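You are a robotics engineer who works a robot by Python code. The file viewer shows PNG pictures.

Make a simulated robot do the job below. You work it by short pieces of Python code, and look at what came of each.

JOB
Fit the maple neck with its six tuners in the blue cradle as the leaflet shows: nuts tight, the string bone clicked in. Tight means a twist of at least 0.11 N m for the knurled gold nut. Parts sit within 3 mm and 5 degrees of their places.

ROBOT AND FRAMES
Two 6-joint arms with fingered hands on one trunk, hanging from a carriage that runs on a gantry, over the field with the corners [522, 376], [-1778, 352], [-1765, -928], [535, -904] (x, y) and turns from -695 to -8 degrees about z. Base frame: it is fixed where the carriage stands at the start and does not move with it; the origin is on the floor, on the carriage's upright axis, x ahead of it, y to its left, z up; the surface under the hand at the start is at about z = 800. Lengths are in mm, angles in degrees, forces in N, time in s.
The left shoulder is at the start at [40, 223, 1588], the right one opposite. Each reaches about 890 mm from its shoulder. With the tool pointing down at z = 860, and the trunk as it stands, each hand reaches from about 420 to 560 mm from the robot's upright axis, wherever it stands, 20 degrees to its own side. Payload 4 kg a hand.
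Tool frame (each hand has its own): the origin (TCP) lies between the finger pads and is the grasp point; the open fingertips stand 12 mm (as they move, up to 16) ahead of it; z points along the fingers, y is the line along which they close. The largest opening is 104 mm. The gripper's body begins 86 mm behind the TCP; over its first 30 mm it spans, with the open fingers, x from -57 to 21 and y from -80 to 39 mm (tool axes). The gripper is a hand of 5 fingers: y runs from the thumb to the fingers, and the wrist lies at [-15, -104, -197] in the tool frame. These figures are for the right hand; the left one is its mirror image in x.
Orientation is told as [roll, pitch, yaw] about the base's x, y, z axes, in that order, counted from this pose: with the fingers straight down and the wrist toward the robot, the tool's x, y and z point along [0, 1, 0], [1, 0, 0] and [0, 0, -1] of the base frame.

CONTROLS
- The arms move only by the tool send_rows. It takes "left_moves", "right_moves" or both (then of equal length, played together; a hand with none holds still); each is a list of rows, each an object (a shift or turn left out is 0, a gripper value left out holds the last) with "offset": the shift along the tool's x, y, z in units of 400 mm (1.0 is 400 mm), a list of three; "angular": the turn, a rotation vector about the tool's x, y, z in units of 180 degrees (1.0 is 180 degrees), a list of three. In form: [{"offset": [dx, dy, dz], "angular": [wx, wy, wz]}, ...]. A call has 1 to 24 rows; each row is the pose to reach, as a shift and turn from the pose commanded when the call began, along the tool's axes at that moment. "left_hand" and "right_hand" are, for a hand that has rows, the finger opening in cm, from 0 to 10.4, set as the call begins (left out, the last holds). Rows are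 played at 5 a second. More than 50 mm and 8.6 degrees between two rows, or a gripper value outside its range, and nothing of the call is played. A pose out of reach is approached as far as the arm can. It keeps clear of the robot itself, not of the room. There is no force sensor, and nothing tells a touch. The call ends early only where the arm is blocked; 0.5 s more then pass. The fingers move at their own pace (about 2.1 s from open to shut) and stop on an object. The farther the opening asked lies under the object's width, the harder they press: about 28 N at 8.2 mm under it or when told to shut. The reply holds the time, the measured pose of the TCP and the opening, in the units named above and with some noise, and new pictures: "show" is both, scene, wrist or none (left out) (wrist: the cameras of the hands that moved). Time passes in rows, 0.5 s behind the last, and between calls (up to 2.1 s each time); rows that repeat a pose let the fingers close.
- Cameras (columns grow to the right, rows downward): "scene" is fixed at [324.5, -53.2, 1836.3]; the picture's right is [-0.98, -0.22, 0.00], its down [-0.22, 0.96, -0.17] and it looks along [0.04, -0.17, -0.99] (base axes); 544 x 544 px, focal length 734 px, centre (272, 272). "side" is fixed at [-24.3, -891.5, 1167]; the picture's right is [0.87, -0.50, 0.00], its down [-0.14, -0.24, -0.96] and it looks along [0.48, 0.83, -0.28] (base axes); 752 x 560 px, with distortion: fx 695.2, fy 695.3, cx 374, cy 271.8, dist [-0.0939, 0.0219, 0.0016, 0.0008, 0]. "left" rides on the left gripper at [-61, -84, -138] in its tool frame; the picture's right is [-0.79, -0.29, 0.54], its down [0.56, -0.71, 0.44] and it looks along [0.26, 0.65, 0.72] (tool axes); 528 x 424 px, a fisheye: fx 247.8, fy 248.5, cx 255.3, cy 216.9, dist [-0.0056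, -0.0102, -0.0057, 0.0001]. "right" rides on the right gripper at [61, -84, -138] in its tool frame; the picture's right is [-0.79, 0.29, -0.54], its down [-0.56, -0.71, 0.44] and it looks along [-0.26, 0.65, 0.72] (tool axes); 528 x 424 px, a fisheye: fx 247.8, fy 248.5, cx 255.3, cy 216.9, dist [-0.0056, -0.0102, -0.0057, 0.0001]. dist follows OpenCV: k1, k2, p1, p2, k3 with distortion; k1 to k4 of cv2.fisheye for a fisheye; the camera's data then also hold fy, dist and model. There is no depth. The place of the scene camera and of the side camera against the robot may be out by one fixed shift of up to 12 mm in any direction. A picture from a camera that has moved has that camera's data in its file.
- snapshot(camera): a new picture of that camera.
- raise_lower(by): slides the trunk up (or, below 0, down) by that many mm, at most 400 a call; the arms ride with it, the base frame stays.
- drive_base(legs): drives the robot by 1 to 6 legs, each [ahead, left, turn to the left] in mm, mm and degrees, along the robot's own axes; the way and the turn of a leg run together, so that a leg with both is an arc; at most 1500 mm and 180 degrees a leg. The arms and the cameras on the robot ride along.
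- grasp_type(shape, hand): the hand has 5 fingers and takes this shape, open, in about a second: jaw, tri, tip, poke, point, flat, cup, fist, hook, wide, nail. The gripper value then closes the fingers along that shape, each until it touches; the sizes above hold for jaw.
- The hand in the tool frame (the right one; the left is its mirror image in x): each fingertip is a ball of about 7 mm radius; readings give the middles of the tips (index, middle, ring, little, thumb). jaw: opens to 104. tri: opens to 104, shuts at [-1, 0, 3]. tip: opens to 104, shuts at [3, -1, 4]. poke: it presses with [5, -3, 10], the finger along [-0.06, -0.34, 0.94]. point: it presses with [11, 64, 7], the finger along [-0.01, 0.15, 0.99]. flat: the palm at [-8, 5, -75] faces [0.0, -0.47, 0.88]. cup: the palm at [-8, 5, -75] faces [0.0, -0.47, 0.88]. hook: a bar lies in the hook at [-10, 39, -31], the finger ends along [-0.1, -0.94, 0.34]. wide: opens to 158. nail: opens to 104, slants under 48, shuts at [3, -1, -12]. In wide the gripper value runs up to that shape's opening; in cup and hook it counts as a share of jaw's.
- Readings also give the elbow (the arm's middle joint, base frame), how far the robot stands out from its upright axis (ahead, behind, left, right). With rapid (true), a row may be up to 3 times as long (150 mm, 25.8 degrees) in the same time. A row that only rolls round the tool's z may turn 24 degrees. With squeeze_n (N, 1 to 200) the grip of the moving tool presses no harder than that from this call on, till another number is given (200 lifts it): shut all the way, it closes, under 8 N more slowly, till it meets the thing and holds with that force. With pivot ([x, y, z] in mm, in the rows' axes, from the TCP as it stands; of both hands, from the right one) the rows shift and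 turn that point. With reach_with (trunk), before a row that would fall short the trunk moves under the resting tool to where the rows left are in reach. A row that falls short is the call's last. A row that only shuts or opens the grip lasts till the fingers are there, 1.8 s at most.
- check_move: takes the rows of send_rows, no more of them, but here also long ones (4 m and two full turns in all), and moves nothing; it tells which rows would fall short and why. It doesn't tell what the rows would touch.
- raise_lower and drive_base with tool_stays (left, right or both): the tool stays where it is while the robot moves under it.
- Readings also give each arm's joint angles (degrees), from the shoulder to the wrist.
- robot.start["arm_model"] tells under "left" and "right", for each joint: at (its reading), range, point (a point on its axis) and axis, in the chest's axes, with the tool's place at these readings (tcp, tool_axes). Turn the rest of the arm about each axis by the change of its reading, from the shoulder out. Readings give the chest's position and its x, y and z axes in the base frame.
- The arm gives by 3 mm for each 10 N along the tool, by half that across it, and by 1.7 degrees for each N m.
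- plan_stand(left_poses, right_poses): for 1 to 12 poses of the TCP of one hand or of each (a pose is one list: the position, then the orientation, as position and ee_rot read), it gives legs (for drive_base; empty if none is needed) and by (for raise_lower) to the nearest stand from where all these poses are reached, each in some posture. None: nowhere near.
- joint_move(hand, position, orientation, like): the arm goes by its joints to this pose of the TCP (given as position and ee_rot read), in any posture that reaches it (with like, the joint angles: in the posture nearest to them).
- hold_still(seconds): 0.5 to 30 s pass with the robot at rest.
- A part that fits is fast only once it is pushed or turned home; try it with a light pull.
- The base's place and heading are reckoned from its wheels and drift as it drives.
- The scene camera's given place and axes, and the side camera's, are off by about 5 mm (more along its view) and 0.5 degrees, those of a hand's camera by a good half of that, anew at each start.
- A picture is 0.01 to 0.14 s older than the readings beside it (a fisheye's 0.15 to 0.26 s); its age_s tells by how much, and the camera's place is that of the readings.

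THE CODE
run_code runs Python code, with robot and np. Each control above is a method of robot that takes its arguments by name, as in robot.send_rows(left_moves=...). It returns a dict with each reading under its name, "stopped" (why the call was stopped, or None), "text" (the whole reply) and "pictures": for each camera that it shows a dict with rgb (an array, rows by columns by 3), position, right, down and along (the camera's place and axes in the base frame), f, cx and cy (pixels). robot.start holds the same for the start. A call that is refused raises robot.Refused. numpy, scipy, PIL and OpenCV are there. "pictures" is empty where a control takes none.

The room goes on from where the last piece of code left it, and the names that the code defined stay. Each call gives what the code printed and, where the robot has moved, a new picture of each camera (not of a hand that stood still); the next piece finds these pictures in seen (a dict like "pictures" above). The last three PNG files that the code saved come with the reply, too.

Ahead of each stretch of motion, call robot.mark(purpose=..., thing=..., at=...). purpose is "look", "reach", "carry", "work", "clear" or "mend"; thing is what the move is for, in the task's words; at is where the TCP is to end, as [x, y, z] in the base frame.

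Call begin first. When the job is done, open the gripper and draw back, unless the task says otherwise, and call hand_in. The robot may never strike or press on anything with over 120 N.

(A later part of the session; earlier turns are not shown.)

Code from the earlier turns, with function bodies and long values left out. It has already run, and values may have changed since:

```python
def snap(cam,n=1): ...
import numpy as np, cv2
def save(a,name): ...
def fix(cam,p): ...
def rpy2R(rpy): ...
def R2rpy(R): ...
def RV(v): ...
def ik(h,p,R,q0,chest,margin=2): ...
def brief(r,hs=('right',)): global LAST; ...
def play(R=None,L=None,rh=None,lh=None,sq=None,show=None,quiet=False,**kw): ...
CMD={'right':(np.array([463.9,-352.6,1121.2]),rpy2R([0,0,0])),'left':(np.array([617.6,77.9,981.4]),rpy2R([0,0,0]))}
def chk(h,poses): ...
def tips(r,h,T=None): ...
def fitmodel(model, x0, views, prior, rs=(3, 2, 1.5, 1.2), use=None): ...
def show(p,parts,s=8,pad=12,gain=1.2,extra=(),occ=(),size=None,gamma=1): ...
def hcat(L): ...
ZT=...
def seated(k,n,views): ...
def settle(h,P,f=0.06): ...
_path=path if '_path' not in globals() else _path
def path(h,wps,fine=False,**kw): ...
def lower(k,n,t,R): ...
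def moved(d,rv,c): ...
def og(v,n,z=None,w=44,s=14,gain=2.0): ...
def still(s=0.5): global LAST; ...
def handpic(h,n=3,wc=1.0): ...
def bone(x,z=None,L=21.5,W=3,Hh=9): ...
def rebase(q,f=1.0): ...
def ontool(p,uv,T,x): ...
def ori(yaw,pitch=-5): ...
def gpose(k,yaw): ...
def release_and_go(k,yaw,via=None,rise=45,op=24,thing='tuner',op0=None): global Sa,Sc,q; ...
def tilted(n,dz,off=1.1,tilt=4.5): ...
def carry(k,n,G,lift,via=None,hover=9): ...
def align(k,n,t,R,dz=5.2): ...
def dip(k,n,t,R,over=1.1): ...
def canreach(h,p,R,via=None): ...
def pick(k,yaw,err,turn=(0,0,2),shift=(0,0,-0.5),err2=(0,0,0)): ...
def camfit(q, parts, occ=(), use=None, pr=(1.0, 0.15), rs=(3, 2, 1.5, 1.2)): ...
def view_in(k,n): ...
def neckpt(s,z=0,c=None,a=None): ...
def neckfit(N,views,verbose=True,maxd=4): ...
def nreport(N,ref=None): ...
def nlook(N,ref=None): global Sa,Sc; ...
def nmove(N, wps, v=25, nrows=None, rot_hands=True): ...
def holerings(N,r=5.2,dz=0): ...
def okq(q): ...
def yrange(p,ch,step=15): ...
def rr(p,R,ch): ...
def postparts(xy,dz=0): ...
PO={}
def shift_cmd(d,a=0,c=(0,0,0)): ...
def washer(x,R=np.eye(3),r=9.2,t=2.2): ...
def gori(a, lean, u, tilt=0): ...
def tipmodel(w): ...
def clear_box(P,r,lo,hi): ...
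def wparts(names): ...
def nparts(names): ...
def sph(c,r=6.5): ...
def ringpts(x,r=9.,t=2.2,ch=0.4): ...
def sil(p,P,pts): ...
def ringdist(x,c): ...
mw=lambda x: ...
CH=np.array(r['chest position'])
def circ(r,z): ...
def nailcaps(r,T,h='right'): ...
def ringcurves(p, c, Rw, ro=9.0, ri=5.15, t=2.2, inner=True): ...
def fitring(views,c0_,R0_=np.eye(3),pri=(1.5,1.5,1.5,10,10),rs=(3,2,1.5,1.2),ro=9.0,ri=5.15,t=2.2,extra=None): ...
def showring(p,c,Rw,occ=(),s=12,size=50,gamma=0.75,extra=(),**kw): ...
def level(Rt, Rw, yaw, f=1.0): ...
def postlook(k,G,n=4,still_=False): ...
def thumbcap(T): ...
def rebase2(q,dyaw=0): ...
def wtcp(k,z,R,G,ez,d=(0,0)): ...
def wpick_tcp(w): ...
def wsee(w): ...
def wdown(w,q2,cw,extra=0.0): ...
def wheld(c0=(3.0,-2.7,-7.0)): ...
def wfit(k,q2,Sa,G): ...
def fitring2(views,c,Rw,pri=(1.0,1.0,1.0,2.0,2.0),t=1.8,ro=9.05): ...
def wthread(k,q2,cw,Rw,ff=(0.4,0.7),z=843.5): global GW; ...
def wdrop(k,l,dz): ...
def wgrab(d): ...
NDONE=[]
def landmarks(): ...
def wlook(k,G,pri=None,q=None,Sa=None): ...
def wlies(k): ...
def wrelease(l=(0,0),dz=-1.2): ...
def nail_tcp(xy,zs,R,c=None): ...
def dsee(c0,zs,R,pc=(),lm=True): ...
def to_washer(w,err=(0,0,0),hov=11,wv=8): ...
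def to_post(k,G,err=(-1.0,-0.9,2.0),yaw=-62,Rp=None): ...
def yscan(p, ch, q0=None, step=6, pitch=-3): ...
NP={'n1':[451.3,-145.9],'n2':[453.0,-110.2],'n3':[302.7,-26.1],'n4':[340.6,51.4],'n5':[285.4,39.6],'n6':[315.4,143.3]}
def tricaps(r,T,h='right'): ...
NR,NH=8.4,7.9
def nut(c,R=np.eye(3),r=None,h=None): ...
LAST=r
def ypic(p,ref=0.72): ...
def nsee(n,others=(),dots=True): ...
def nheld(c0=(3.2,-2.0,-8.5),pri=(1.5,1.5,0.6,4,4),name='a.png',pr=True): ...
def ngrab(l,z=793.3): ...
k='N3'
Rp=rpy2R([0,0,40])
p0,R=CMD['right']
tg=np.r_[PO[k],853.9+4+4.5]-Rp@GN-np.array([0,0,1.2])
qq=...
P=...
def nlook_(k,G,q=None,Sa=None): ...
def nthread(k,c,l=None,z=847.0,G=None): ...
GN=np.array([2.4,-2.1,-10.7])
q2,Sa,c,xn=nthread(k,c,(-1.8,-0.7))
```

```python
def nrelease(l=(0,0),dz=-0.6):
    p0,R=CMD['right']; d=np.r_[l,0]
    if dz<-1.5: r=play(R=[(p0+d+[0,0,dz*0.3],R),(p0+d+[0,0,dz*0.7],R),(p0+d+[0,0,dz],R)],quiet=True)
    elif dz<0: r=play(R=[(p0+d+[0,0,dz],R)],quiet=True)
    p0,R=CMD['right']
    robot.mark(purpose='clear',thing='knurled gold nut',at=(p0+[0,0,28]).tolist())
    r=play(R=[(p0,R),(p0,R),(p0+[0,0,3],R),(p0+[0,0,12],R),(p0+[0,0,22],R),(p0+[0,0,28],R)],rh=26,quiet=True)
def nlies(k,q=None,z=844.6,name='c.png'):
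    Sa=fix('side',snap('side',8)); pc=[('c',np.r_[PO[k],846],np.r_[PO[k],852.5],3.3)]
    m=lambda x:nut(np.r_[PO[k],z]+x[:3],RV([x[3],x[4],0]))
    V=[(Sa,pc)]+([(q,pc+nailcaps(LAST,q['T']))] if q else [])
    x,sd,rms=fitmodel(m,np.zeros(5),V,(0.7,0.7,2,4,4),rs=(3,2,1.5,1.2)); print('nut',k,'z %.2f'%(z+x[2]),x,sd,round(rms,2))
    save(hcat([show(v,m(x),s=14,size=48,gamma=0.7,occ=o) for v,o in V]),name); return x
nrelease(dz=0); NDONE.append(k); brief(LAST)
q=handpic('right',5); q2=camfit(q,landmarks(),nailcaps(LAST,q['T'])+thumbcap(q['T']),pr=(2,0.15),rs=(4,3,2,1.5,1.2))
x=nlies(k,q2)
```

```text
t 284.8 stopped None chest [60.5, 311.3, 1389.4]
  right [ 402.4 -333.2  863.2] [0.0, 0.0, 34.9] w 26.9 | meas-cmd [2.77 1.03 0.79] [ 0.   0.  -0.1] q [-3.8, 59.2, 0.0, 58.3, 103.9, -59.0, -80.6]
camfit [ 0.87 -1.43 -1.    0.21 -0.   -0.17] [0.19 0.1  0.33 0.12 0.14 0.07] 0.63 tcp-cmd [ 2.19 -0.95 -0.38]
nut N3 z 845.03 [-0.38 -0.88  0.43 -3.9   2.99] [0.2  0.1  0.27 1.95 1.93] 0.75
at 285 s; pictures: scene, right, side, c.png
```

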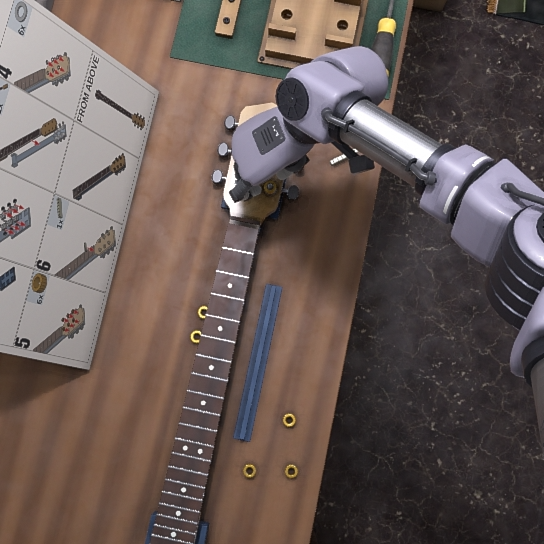

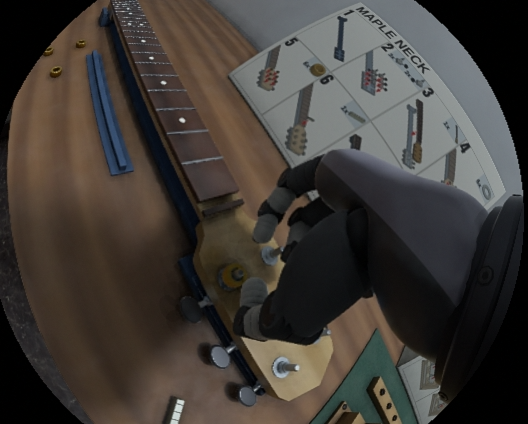

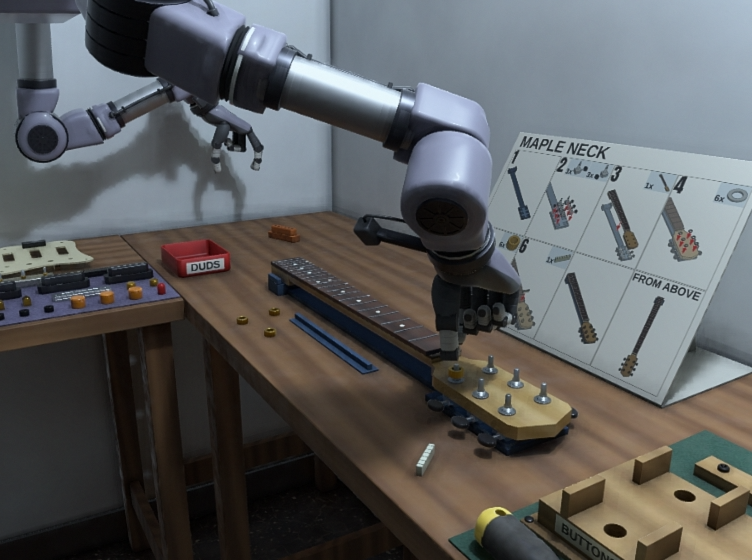

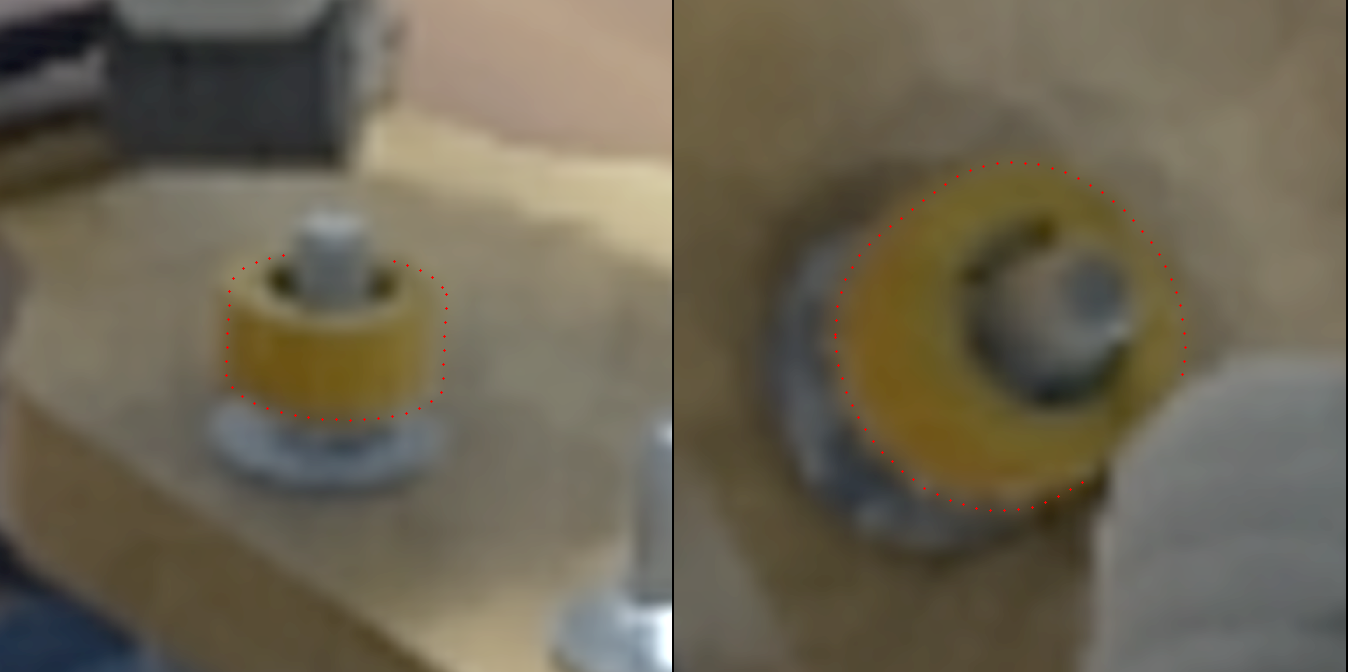

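```python
CNN=np.array([3.1,-2.2,-10.6]); NLEFT=['n1','n2','n3','n4','n5']
def ntcp(xy,R):
    p=np.r_[xy,ZT+NH/2]-R@CNN; p[2]-=0.65; return p   # pressed a little onto the table
def to_nut(n,R,via,err=(0,0,0),hov=13,v=45):
    tg=ntcp(NP[n],R); robot.mark(purpose='reach',thing='knurled gold nut',at=tg.tolist()); tg=tg-np.array(err,float)
    P=settle('right',path('right',via+[(tg+[0,-3,hov+16],R,35),(tg+[0,0,hov],R,12)],v=v,w=8)); c=chk('right',P); assert c.startswith('every'),c
    r=play(R=P,rh=26); print(len(P),r['right_fingertips'])
    q2,x=nsee(n,[m_ for m_ in NLEFT if m_!=n]); togo=ntcp(x,R)-q2['T'][0]; print('to go',togo,'cmd z',CMD['right'][0][2]); return q2,x,togo
RN=rpy2R([0,0,42]); print(ntcp(NP['n4'],RN))
q2,x,togo=to_nut('n4',RN,[(np.array([372,-270,868.]),rpy2R([0,0,36]),30),(np.array([342,-10,848.]),RN)],err=(0.5,0,0))
```

```text
[344.31  50.57 794.35]
t 287.8 stopped None chest [60.5, 311.1, 1389.4]
  right [344.6  48.6 807.4] [-0.3, 0.2, 41.8] w 26.9 | meas-cmd [ 0.79 -1.97  0.05] [-0.36 -0.05 -0.2 ] q [-28.6, 14.7, 0.0, 115.1, 37.4, -56.9, -44.0]
14 [[7.8, 18.6, -11.8], [-10.5, -2.1, -46.3], [-26.8, -7.4, -55.5], [-41.8, -10.6, -61.5], [0.7, -21.0, -13.2]]
pnp 7 [ 0.15  0.29 -2.03 -0.15 -0.79  0.06] rms 0.77 tcp-cmd [ 0.39 -0.97 -2.29]
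nut [341.    51.77] [0.12 0.1 ] 0.79
to go [  0.52   1.34 -10.71] cmd z 807.3544838369264
at 288 s; pictures: scene, right, side, a.png
```

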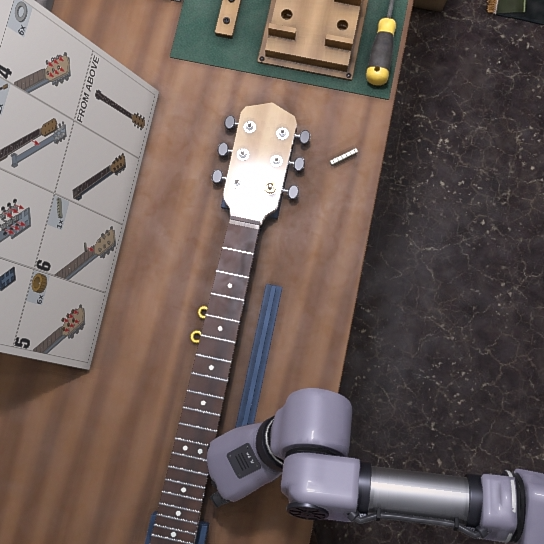

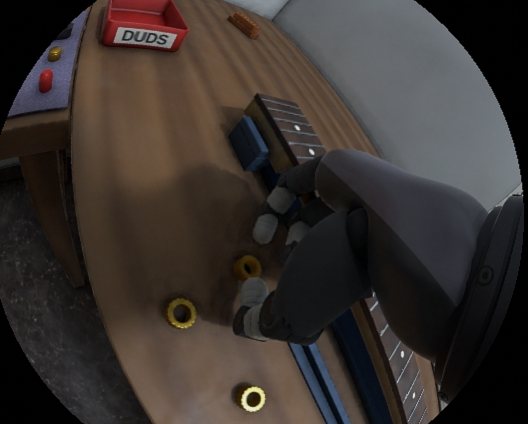

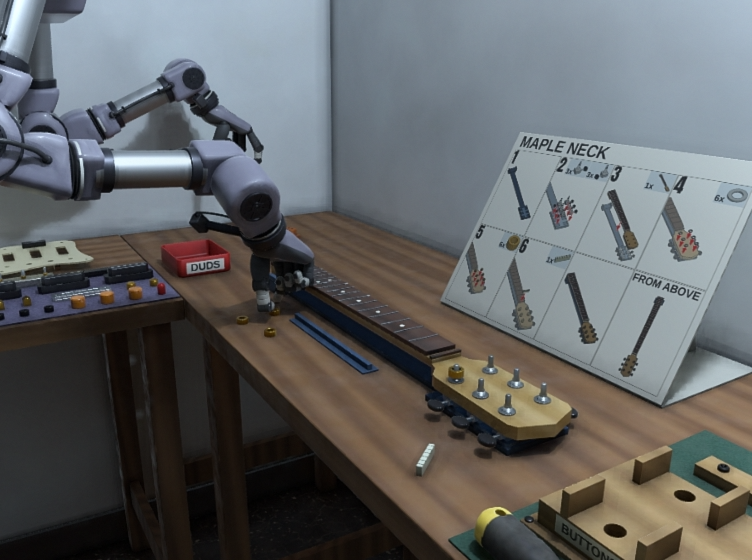

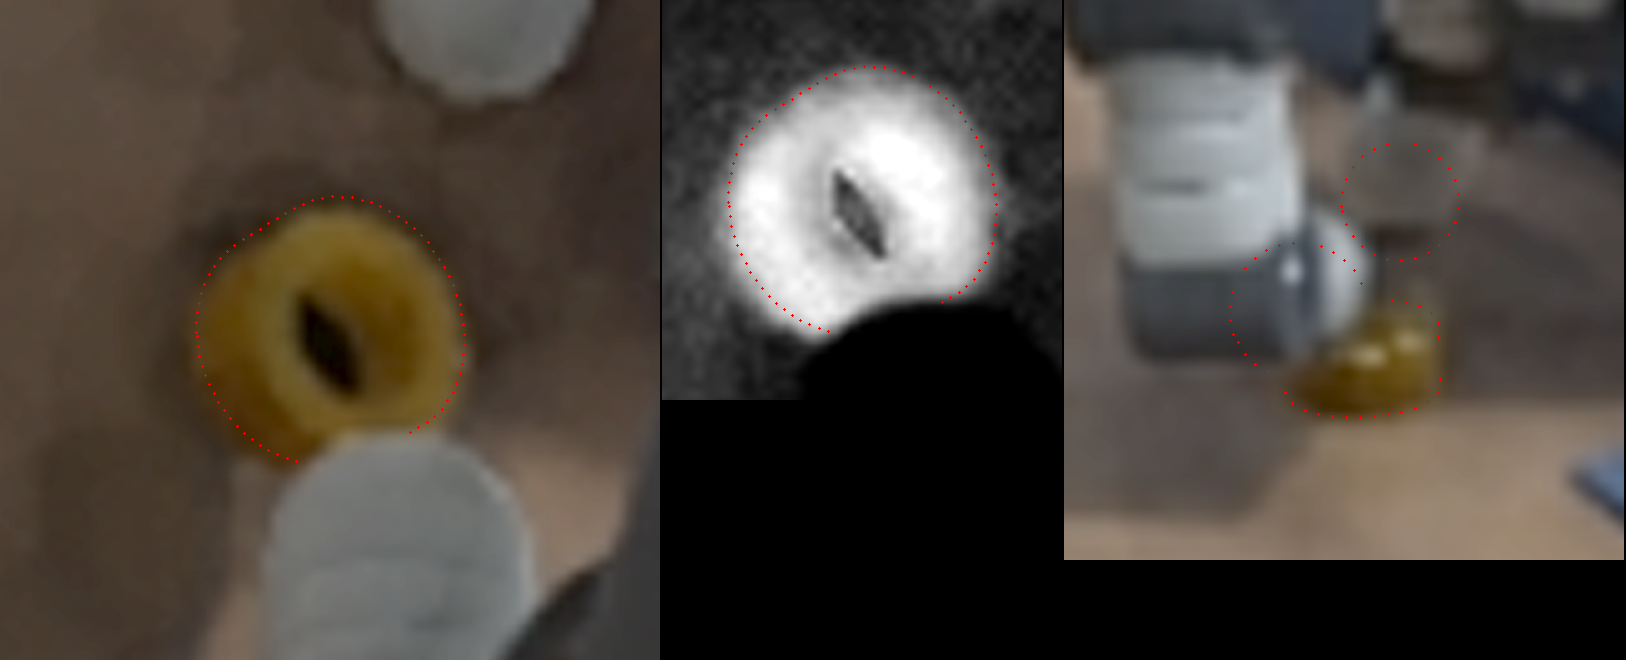

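```python
import inspect
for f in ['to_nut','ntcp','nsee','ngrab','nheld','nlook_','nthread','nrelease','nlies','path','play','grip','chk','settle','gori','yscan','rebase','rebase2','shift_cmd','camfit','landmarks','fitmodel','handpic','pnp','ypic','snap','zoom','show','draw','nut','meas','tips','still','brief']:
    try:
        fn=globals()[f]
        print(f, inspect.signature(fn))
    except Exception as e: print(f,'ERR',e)
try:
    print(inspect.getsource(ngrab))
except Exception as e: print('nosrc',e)
print(CMD, NP, NLEFT, NDONE, GN, CNN)
```

```text
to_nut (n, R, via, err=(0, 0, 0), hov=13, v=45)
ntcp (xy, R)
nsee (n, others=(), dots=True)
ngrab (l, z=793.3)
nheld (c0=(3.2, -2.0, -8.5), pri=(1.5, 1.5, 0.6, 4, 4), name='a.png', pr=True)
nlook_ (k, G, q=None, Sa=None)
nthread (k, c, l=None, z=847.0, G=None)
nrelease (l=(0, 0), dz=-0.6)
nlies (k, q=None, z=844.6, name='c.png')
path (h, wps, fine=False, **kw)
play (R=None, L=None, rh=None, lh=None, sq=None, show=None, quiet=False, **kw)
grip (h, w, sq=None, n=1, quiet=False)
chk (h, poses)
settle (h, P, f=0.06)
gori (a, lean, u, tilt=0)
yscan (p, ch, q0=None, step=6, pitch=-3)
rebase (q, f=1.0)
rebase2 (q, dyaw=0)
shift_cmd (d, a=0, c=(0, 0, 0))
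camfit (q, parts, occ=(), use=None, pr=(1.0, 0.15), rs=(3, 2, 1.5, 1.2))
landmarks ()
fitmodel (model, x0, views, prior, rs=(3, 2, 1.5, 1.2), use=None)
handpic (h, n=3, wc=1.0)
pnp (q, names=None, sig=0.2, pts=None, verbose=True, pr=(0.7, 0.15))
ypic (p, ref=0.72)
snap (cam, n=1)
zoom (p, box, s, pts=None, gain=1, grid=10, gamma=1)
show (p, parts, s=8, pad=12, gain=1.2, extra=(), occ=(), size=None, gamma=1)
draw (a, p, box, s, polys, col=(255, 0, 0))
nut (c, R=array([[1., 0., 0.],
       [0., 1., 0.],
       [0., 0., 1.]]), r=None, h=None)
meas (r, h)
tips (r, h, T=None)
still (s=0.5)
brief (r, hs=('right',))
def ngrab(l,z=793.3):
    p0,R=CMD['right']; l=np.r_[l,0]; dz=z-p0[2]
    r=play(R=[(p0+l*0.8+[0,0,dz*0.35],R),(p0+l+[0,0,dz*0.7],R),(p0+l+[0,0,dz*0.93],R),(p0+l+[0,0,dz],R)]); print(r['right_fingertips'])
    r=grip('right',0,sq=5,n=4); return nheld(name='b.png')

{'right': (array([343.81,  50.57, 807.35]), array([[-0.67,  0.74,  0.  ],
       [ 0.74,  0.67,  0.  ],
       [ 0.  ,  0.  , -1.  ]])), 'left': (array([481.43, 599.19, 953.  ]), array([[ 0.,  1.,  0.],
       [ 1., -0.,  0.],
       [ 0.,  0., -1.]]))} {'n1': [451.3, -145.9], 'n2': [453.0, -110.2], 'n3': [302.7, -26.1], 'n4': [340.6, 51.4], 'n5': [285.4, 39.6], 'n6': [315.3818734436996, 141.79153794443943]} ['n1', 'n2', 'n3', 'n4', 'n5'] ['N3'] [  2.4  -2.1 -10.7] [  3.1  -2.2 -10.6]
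at 288 s; pictures: none, as the robot has not moved
```

```python
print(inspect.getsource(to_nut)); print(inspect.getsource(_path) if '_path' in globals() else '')
robot.mark(purpose='reach',thing='knurled gold nut',at=[344.2,51.6,793.3])
x,q,Sa=ngrab((0.35,1.05))
```

```text
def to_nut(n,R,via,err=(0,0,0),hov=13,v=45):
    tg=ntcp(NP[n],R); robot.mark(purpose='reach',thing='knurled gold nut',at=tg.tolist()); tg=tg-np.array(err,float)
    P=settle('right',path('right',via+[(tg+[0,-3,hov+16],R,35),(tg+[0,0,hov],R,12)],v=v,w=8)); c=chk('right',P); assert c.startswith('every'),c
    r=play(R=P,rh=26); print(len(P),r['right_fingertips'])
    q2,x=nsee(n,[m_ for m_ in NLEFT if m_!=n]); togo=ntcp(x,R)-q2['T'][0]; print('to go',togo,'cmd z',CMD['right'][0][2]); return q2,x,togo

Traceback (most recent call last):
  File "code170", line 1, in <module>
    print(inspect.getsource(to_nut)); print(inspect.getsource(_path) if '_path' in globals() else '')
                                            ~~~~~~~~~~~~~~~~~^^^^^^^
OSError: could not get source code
at 288 s; pictures: none, as the robot has not moved
```

```python
robot.mark(purpose='reach',thing='knurled gold nut',at=[344.2,51.6,793.3])
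x,q,Sa=ngrab((0.35,1.05))
```

```text
t 289.0 stopped None chest [60.1, 311.1, 1389.4]
  right [344.   51.3 793.9] [-0.4, 0.0, 41.7] w 27.0 | meas-cmd [-0.16 -0.32  0.6 ] [-0.3  -0.27 -0.3 ] q [-28.1, 13.7, 0.0, 112.8, 37.5, -55.4, -45.9]
[[7.8, 18.6, -11.8], [-10.5, -2.1, -46.3], [-26.8, -7.4, -55.5], [-41.8, -10.6, -61.5], [0.7, -21.0, -13.2]]
t 290.3 stopped None chest [60.5, 311.2, 1389.3]
  right [345.8  51.5 794.8] [-0.4, 0.1, 41.7] w 13.1 | meas-cmd [ 1.64 -0.12  1.5 ] [-0.36 -0.19 -0.3 ] q [-28.0, 13.6, 0.0, 112.6, 37.5, -55.5, -45.9]
nut in tool [ 3.94 -1.94 -8.35  3.67  4.31] [0.26 0.39 0.54 2.44 2.53] 0.57 tips [[6.5, 11.3, -12.4], [0.5, -16.3, -13.5]] apart 28.3 13.1
at 290 s; pictures: scene, right, side, b.png
```

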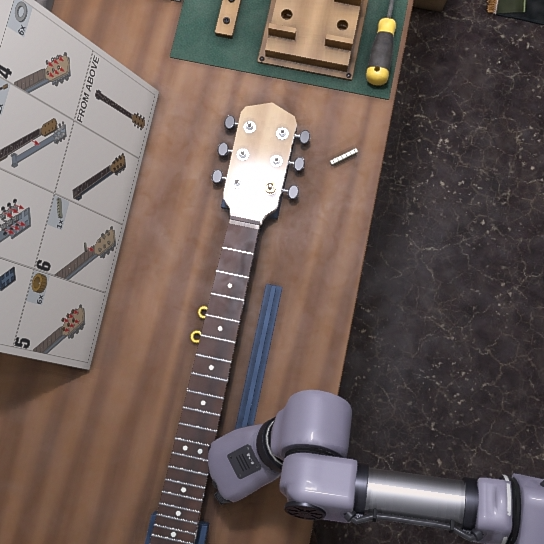

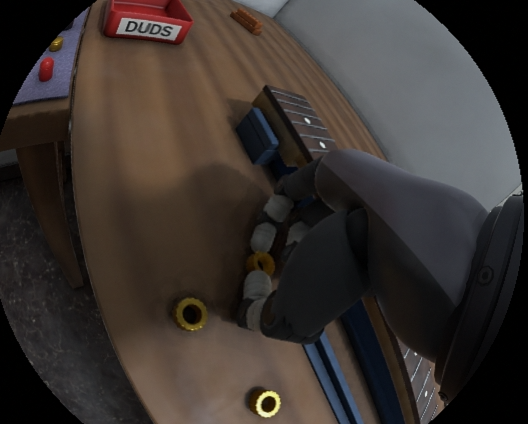

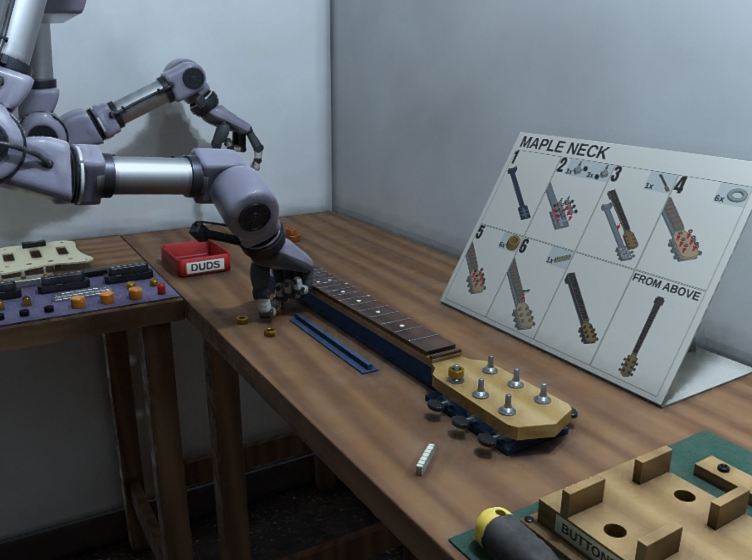

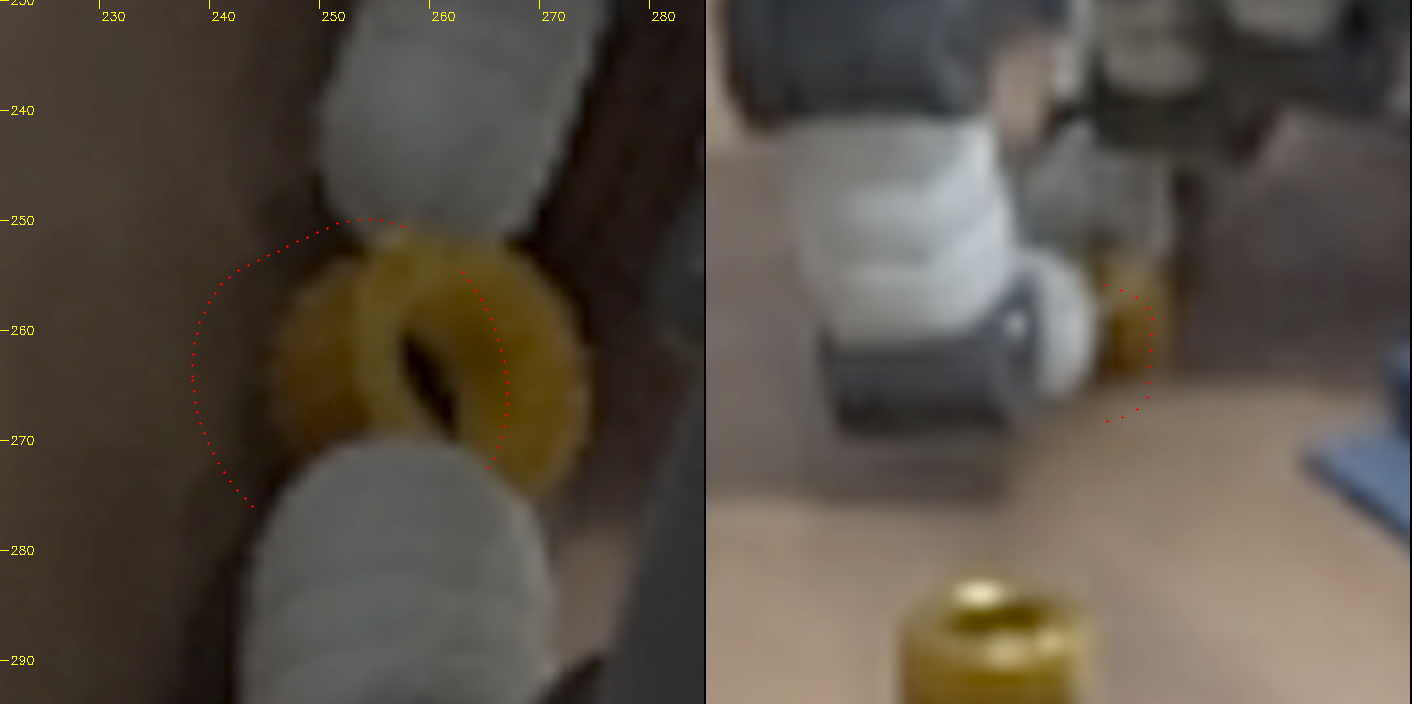

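```python
x,q,Sa=nheld(c0=(1.2,-2.0,-11.0),pri=(2,1.5,0.8,4,4),name='b.png')
```

```text
nut in tool [  0.79  -2.05 -10.84   1.19   2.73] [0.31 0.5  0.7  2.19 2.09] 0.64 tips [[6.5, 11.3, -12.4], [0.5, -16.3, -13.5]] apart 28.3 13.1
at 290 s; pictures: b.png
```

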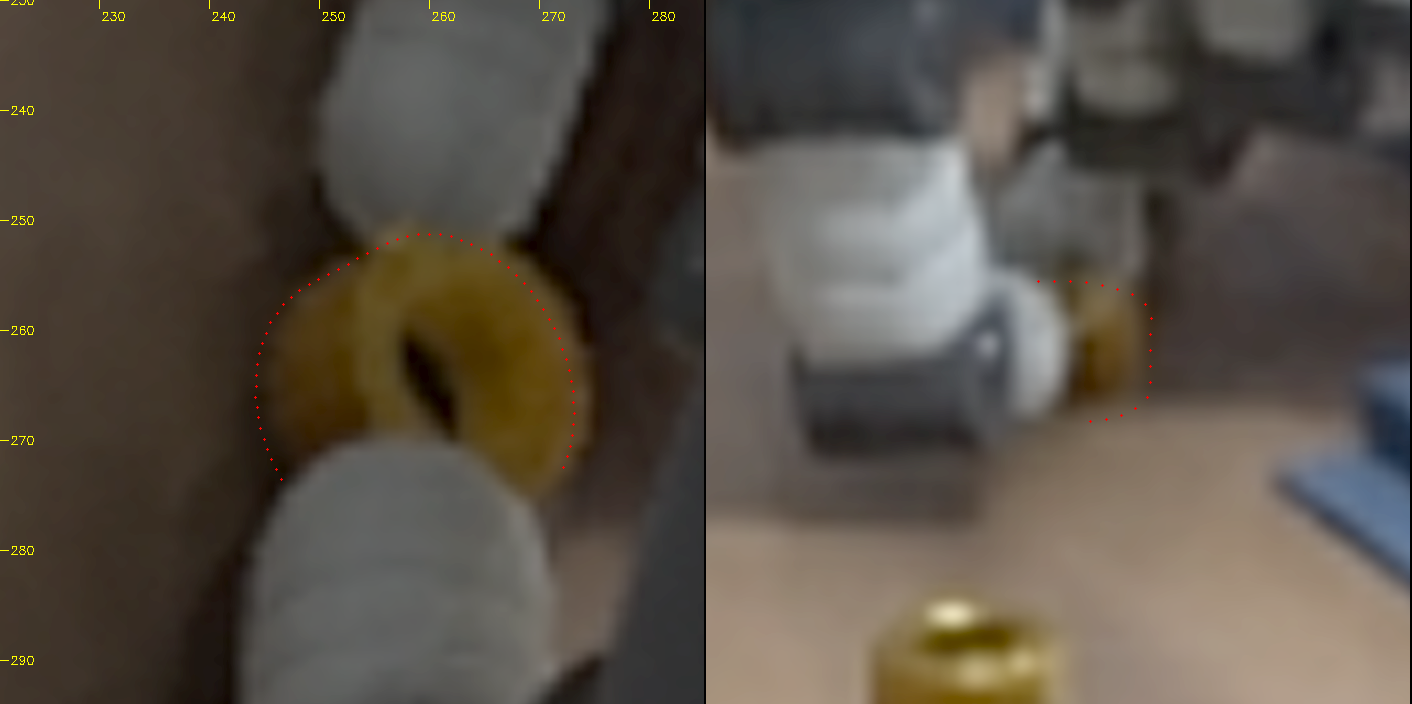

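```python
p0,R=CMD['right']
robot.mark(purpose='carry',thing='knurled gold nut',at=[398.5,-375.2,836])
r=play(R=[(p0+[0,0,4],R),(p0+[0,0,11],R),(p0+[0,0,16],R)])
x,q,Sa=nheld(c0=(0.6,-2.0,-10.8),pri=(2,1.5,0.8,4,4),name='b.png')
```

```text
t 291.4 stopped None chest [60.4, 311.1, 1389.4]
  right [345.6  51.4 809.8] [-0.3, 0.2, 41.8] w 11.4 | meas-cmd [ 1.44 -0.22  0.5 ] [-0.36 -0.05 -0.2 ] q [-28.6, 14.4, 0.0, 115.5, 36.9, -57.4, -43.8]
nut in tool [ -0.68  -1.88 -10.32  -1.25  12.47] [0.33 0.52 0.73 2.54 1.77] 0.84 tips [[7.2, 10.4, -12.3], [0.8, -15.3, -13.1]] apart 26.5 11.4
at 291 s; pictures: scene, right, side, b.png
```

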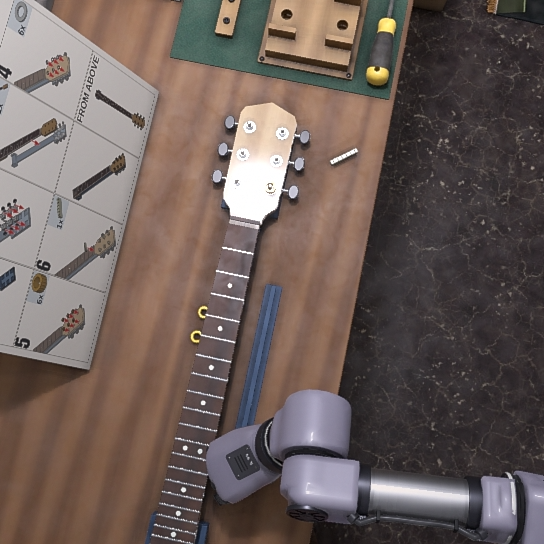

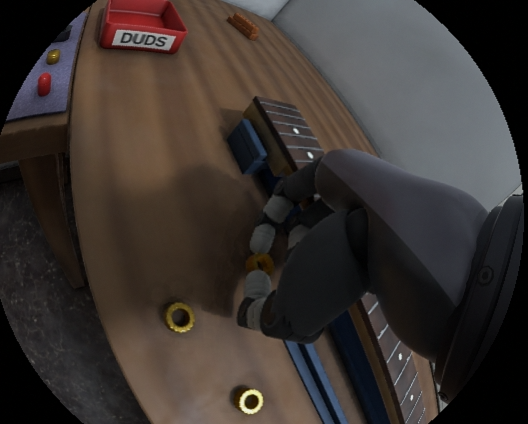

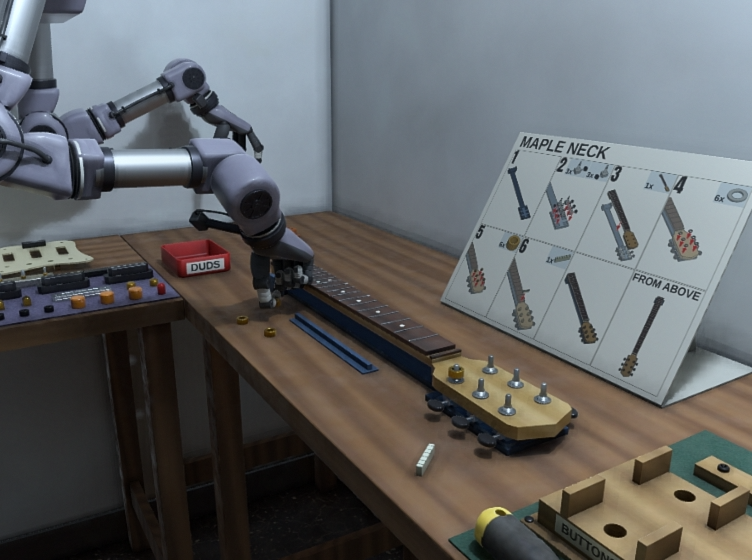

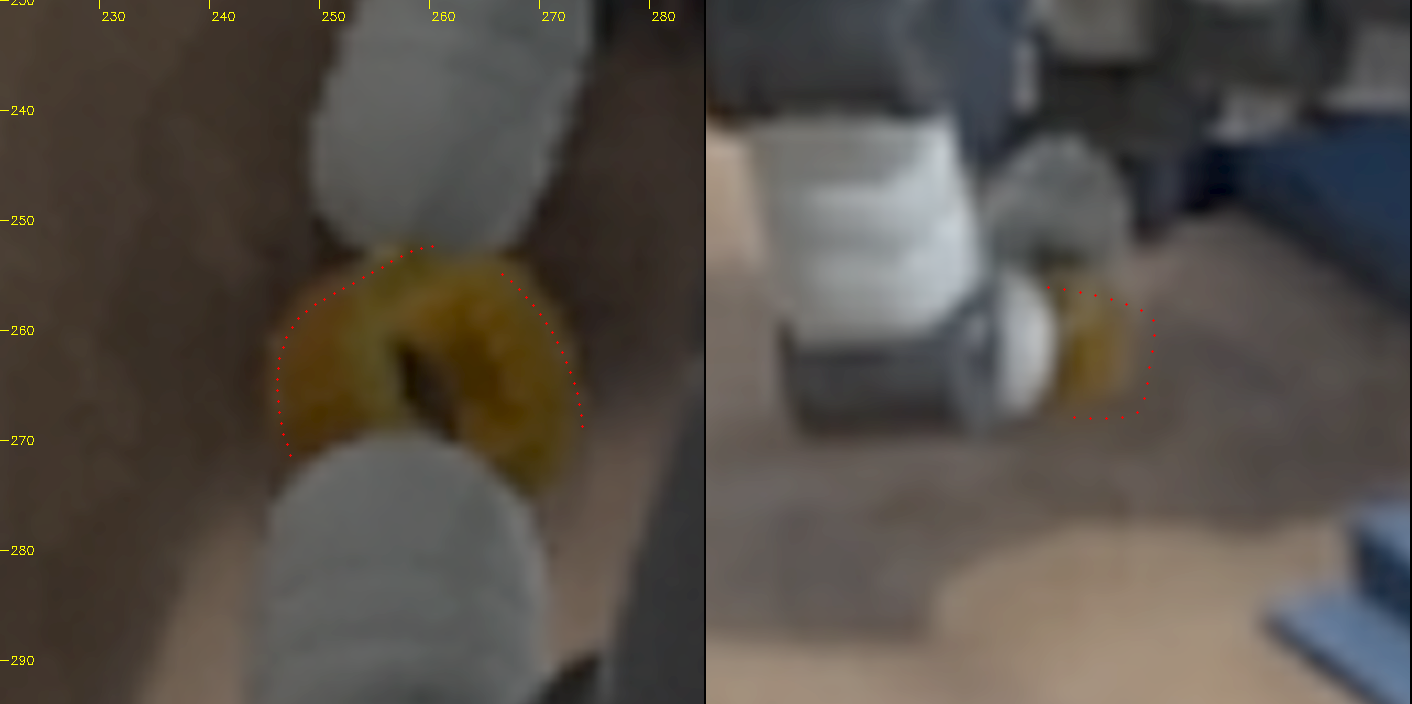

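```python
T=q['T']; tp=tips(LAST,'right',T); print(T[0],tp[[0,4]])
occ=nailcaps(LAST,T)
m=lambda x:nut(T[0]+T[1]@x[:3],RV([x[3],x[4],0]),r=NR,h=NH)
g=np.array([1.5,-2,-11.5,0,0])
Sa=fix('side',snap('side',10))
a=show(Sa,m(g)+[sph(tp[0]),sph(tp[4],7.3)],s=16,size=44,gamma=0.6)
b=show(ypic(Sa),m(g),s=16,size=44)
save(hcat([a,b]),'a.png')
a=show(q,m(g),s=14,size=50,gamma=0.6,occ=occ); b=show(ypic(q),m(g),s=14,size=50,occ=occ)
save(hcat([a,b]),'b.png')
```

```text
[345.01  51.04 808.95] [[347.95  63.39 821.21]
 [333.09  41.47 822.09]]
at 291 s; pictures: a.png, b.png
```

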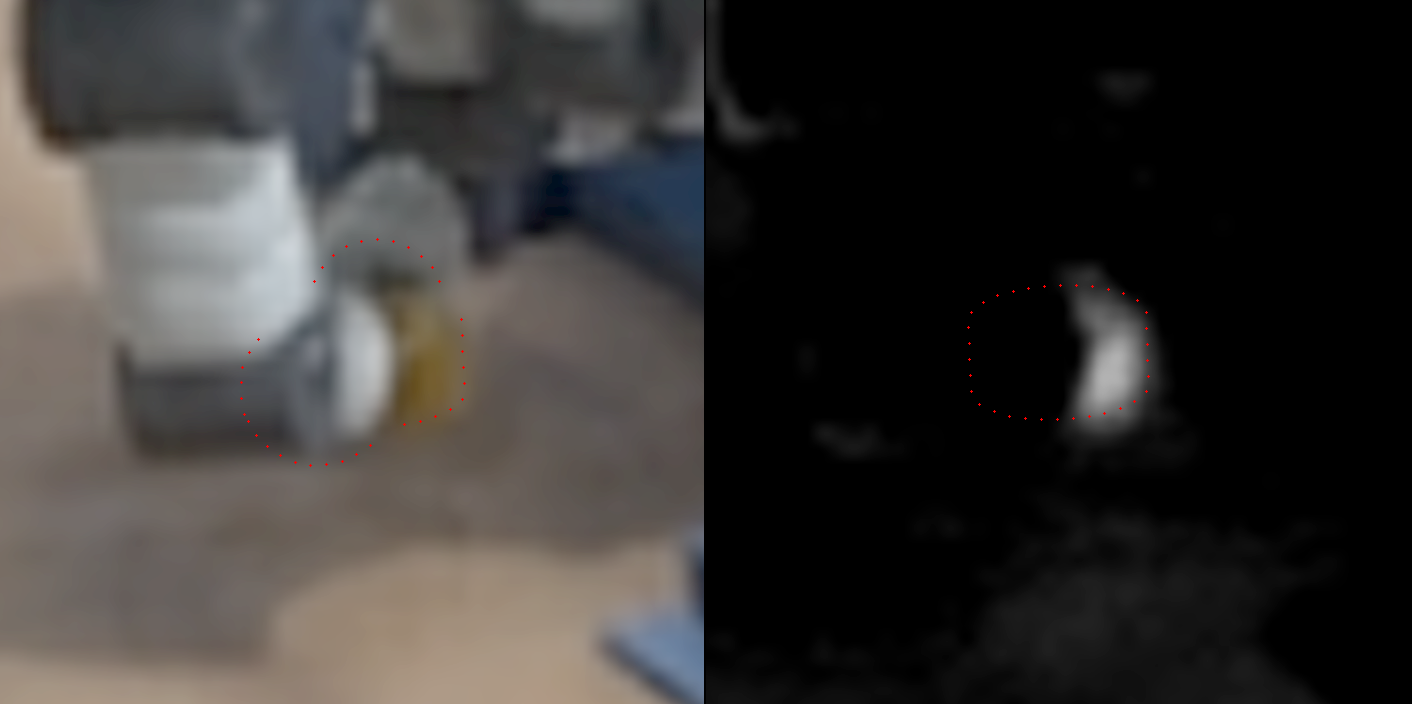

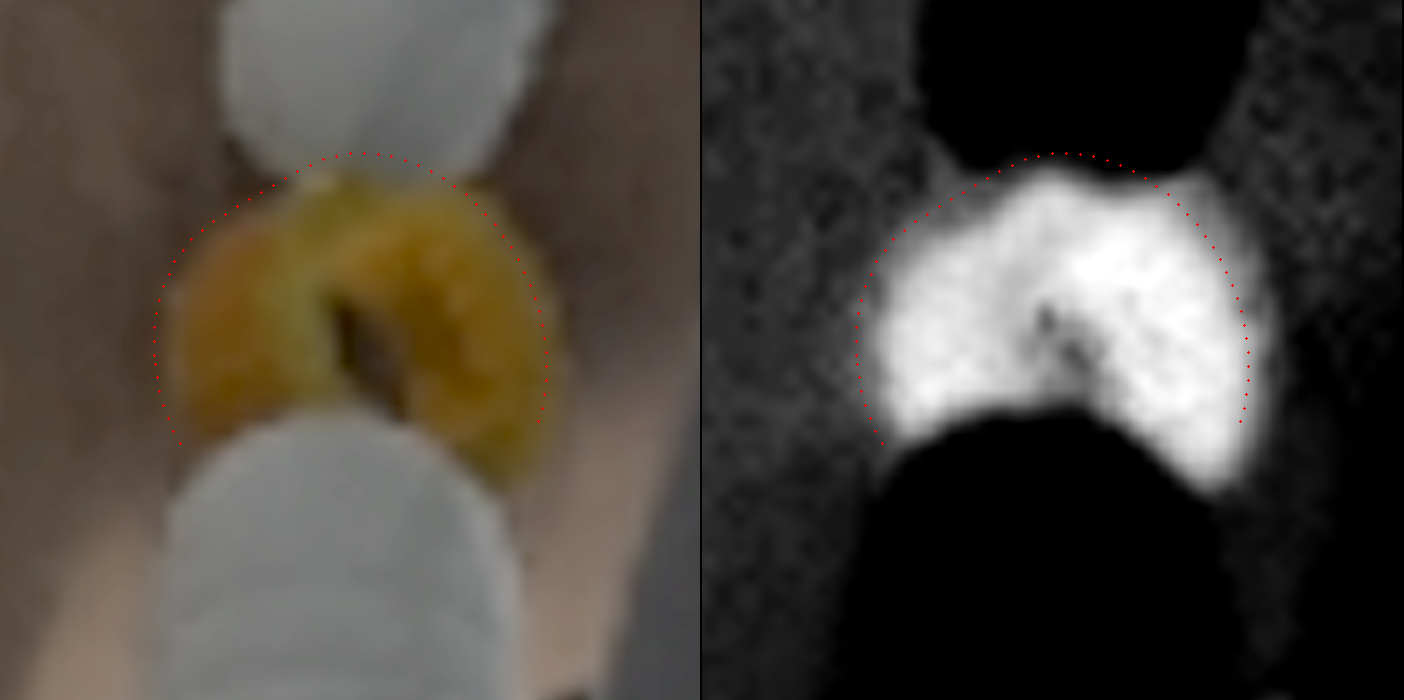

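```python
p0,R=CMD['right']
P=path('right',[(np.array([337.,-25,811]),rpy2R([0,0,38]),90)],v=90,w=8)
print(len(P),chk('right',P))
r=play(R=P)
x,q,Sa=nheld(c0=(0.6,-2.0,-10.8),pri=(2,1.5,0.8,4,4),name='b.png')
```

```text
2 every row is in reach
t 292.3 stopped None chest [60.5, 311.3, 1389.4]
  right [337.2 -24.1 812.5] [0.2, 0.0, 38.0] w 11.4 | meas-cmd [0.2 0.9 1.5] [ 0.16  0.12 -0.  ] q [-32.8, 31.6, 0.0, 113.1, 48.8, -45.6, -37.0]
nut in tool [ -0.1   -2.53 -10.45  -1.84   1.8 ] [0.32 0.5  0.71 2.5  2.29] 0.77 tips [[7.2, 10.4, -12.3], [0.8, -15.3, -13.1]] apart 26.5 11.4
at 292 s; pictures: scene, right, side, b.png
```

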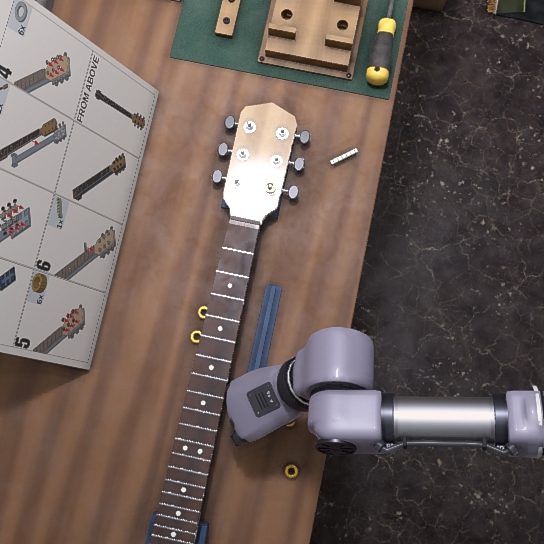

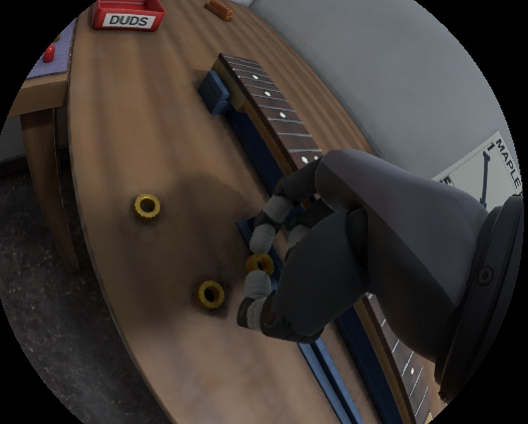

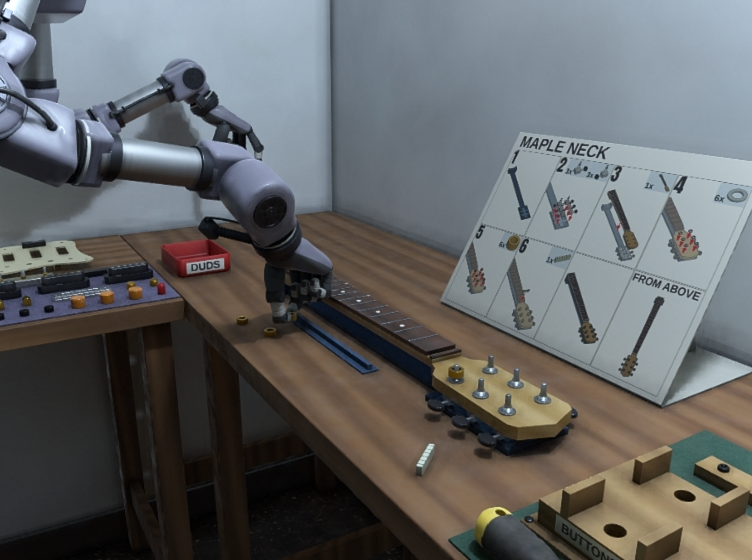

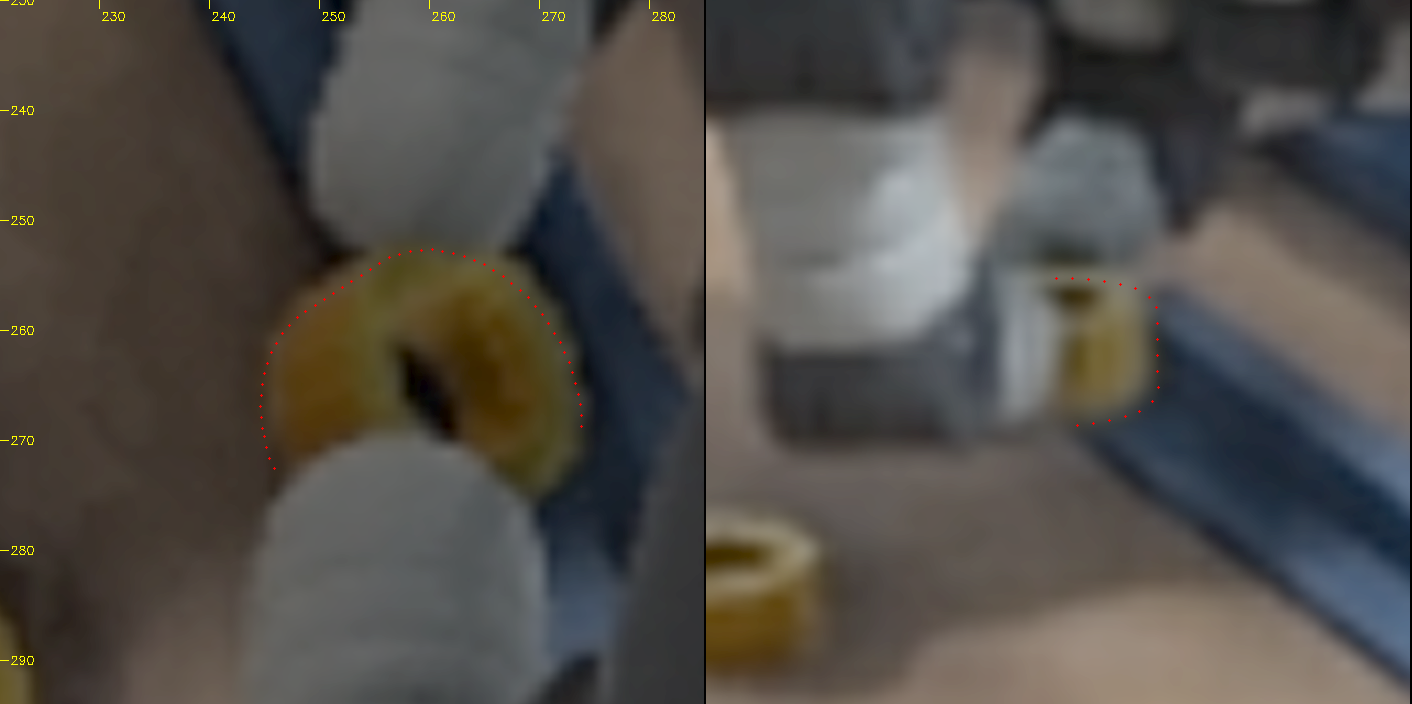

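```python
G4=np.array([0.6,-2.4,-10.8]); k='N2'; R=rpy2R([0,0,22])
tg=np.r_[PO[k],862.4]-R@G4-[0,0,1.2]
P=settle('right',path('right',[(np.array([335.,-200,826]),rpy2R([0,0,30]),160),(np.array([345.,-310,862]),rpy2R([0,0,25]),130),(tg+[-14,4,13],R,60),(tg+[0,0,7],R,25),(tg,R,14)],v=160,w=8))
print(len(P),chk('right',P)); 
for p,R_ in P: print(p.round(1),np.round(R2rpy(R_),1))
```

```text
7 every row is in reach
[336.3 -87.6 816.4] [ 0.   0.  35.1]
[ 337.7 -221.1  834.8] [ 0.  0. 29.]
[ 352.4 -315.5  860.3] [ 0.   0.  24.7]
[ 381.5 -361.4  862.6] [ 0.   0.  22.5]
[ 399.3 -374.4  855.6] [ 0.  0. 22.]
[ 400.8 -374.8  850.7] [ 0.  0. 22.]
[ 400.9 -374.8  850.4] [ 0.  0. 22.]
at 292 s; pictures: scene, side
```

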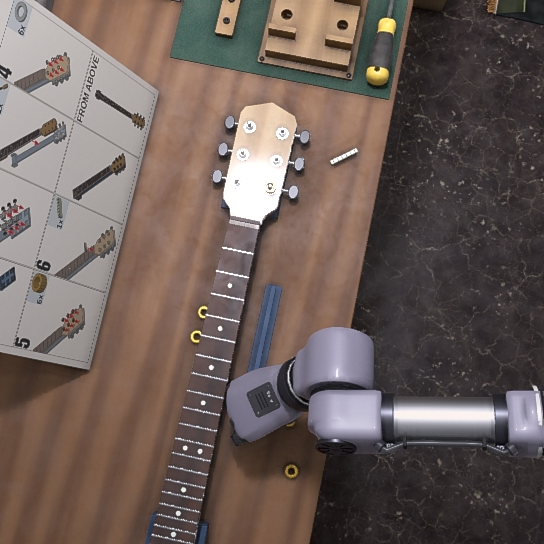

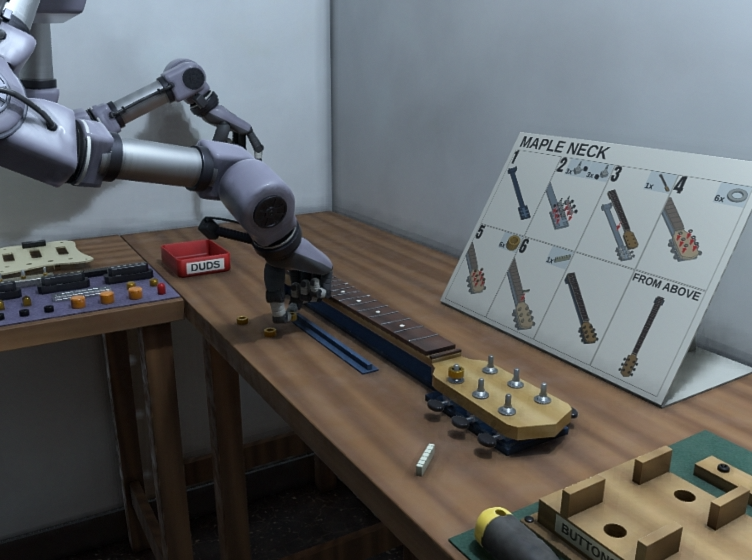

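```python
P=settle('right',path('right',[(np.array([335.,-200,826]),rpy2R([0,0,30]),45),(np.array([345.,-310,862]),rpy2R([0,0,25]),42),(tg+[-14,4,13],R,28),(tg+[0,0,7],R,14),(tg,R,8)],v=45,w=8))
c=chk('right',P); print(len(P),c)
for p,R_ in P: print(p.round(1),np.round(R2rpy(R_),1))
assert c.startswith('every')
r=play(R=P)
q2,Sa,c,x=nlook_(k,G4)
```

```text
14 every row is in reach
[336.8 -44.6 812.7] [ 0.   0.  37.1]
[336.3 -86.9 816.3] [ 0.   0.  35.2]
[ 335.8 -129.2  819.9] [ 0.   0.  33.2]
[ 335.3 -171.6  823.6] [ 0.   0.  31.3]
[ 336.2 -212.3  830.2] [ 0.   0.  29.4]
[ 339.5 -250.   842.4] [ 0.   0.  27.7]
[ 343.1 -288.7  855. ] [ 0.  0. 26.]
[ 351.6 -319.4  862.2] [ 0.   0.  24.5]
[ 366.6 -341.3  862.7] [ 0.   0.  23.5]
[ 381.5 -362.8  863.1] [ 0.   0.  22.4]
[ 394.6 -373.   860.1] [ 0.  0. 22.]
[ 400.9 -374.8  853.9] [ 0.  0. 22.]
[ 400.9 -374.8  850.6] [ 0.  0. 22.]
[ 400.9 -374.8  850.4] [ 0.  0. 22.]
t 295.5 stopped None chest [60.5, 311.1, 1389.4]
  right [ 402.9 -374.7  853.9] [0.0, 0.3, 22.2] w 10.7 | meas-cmd [1.97 0.13 3.5 ] [-0.11  0.28  0.2 ] q [3.6, 56.8, 0.0, 46.4, 100.5, -56.7, -77.6]
camfit [ 1.32  0.27 -0.89  0.11 -0.06  0.08] [0.1  0.07 0.17 0.12 0.11 0.05] 0.64 tcp-cmd [2.41 0.81 1.37]
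nut in tool [  0.18  -3.31 -11.16   0.92   0.11] [0.14 0.21 0.29 2.26 2.63] 0.79 off [  1.74   0.07 862.93] apart 27.1
at 295 s; pictures: scene, right, side, b.png, a.png
```

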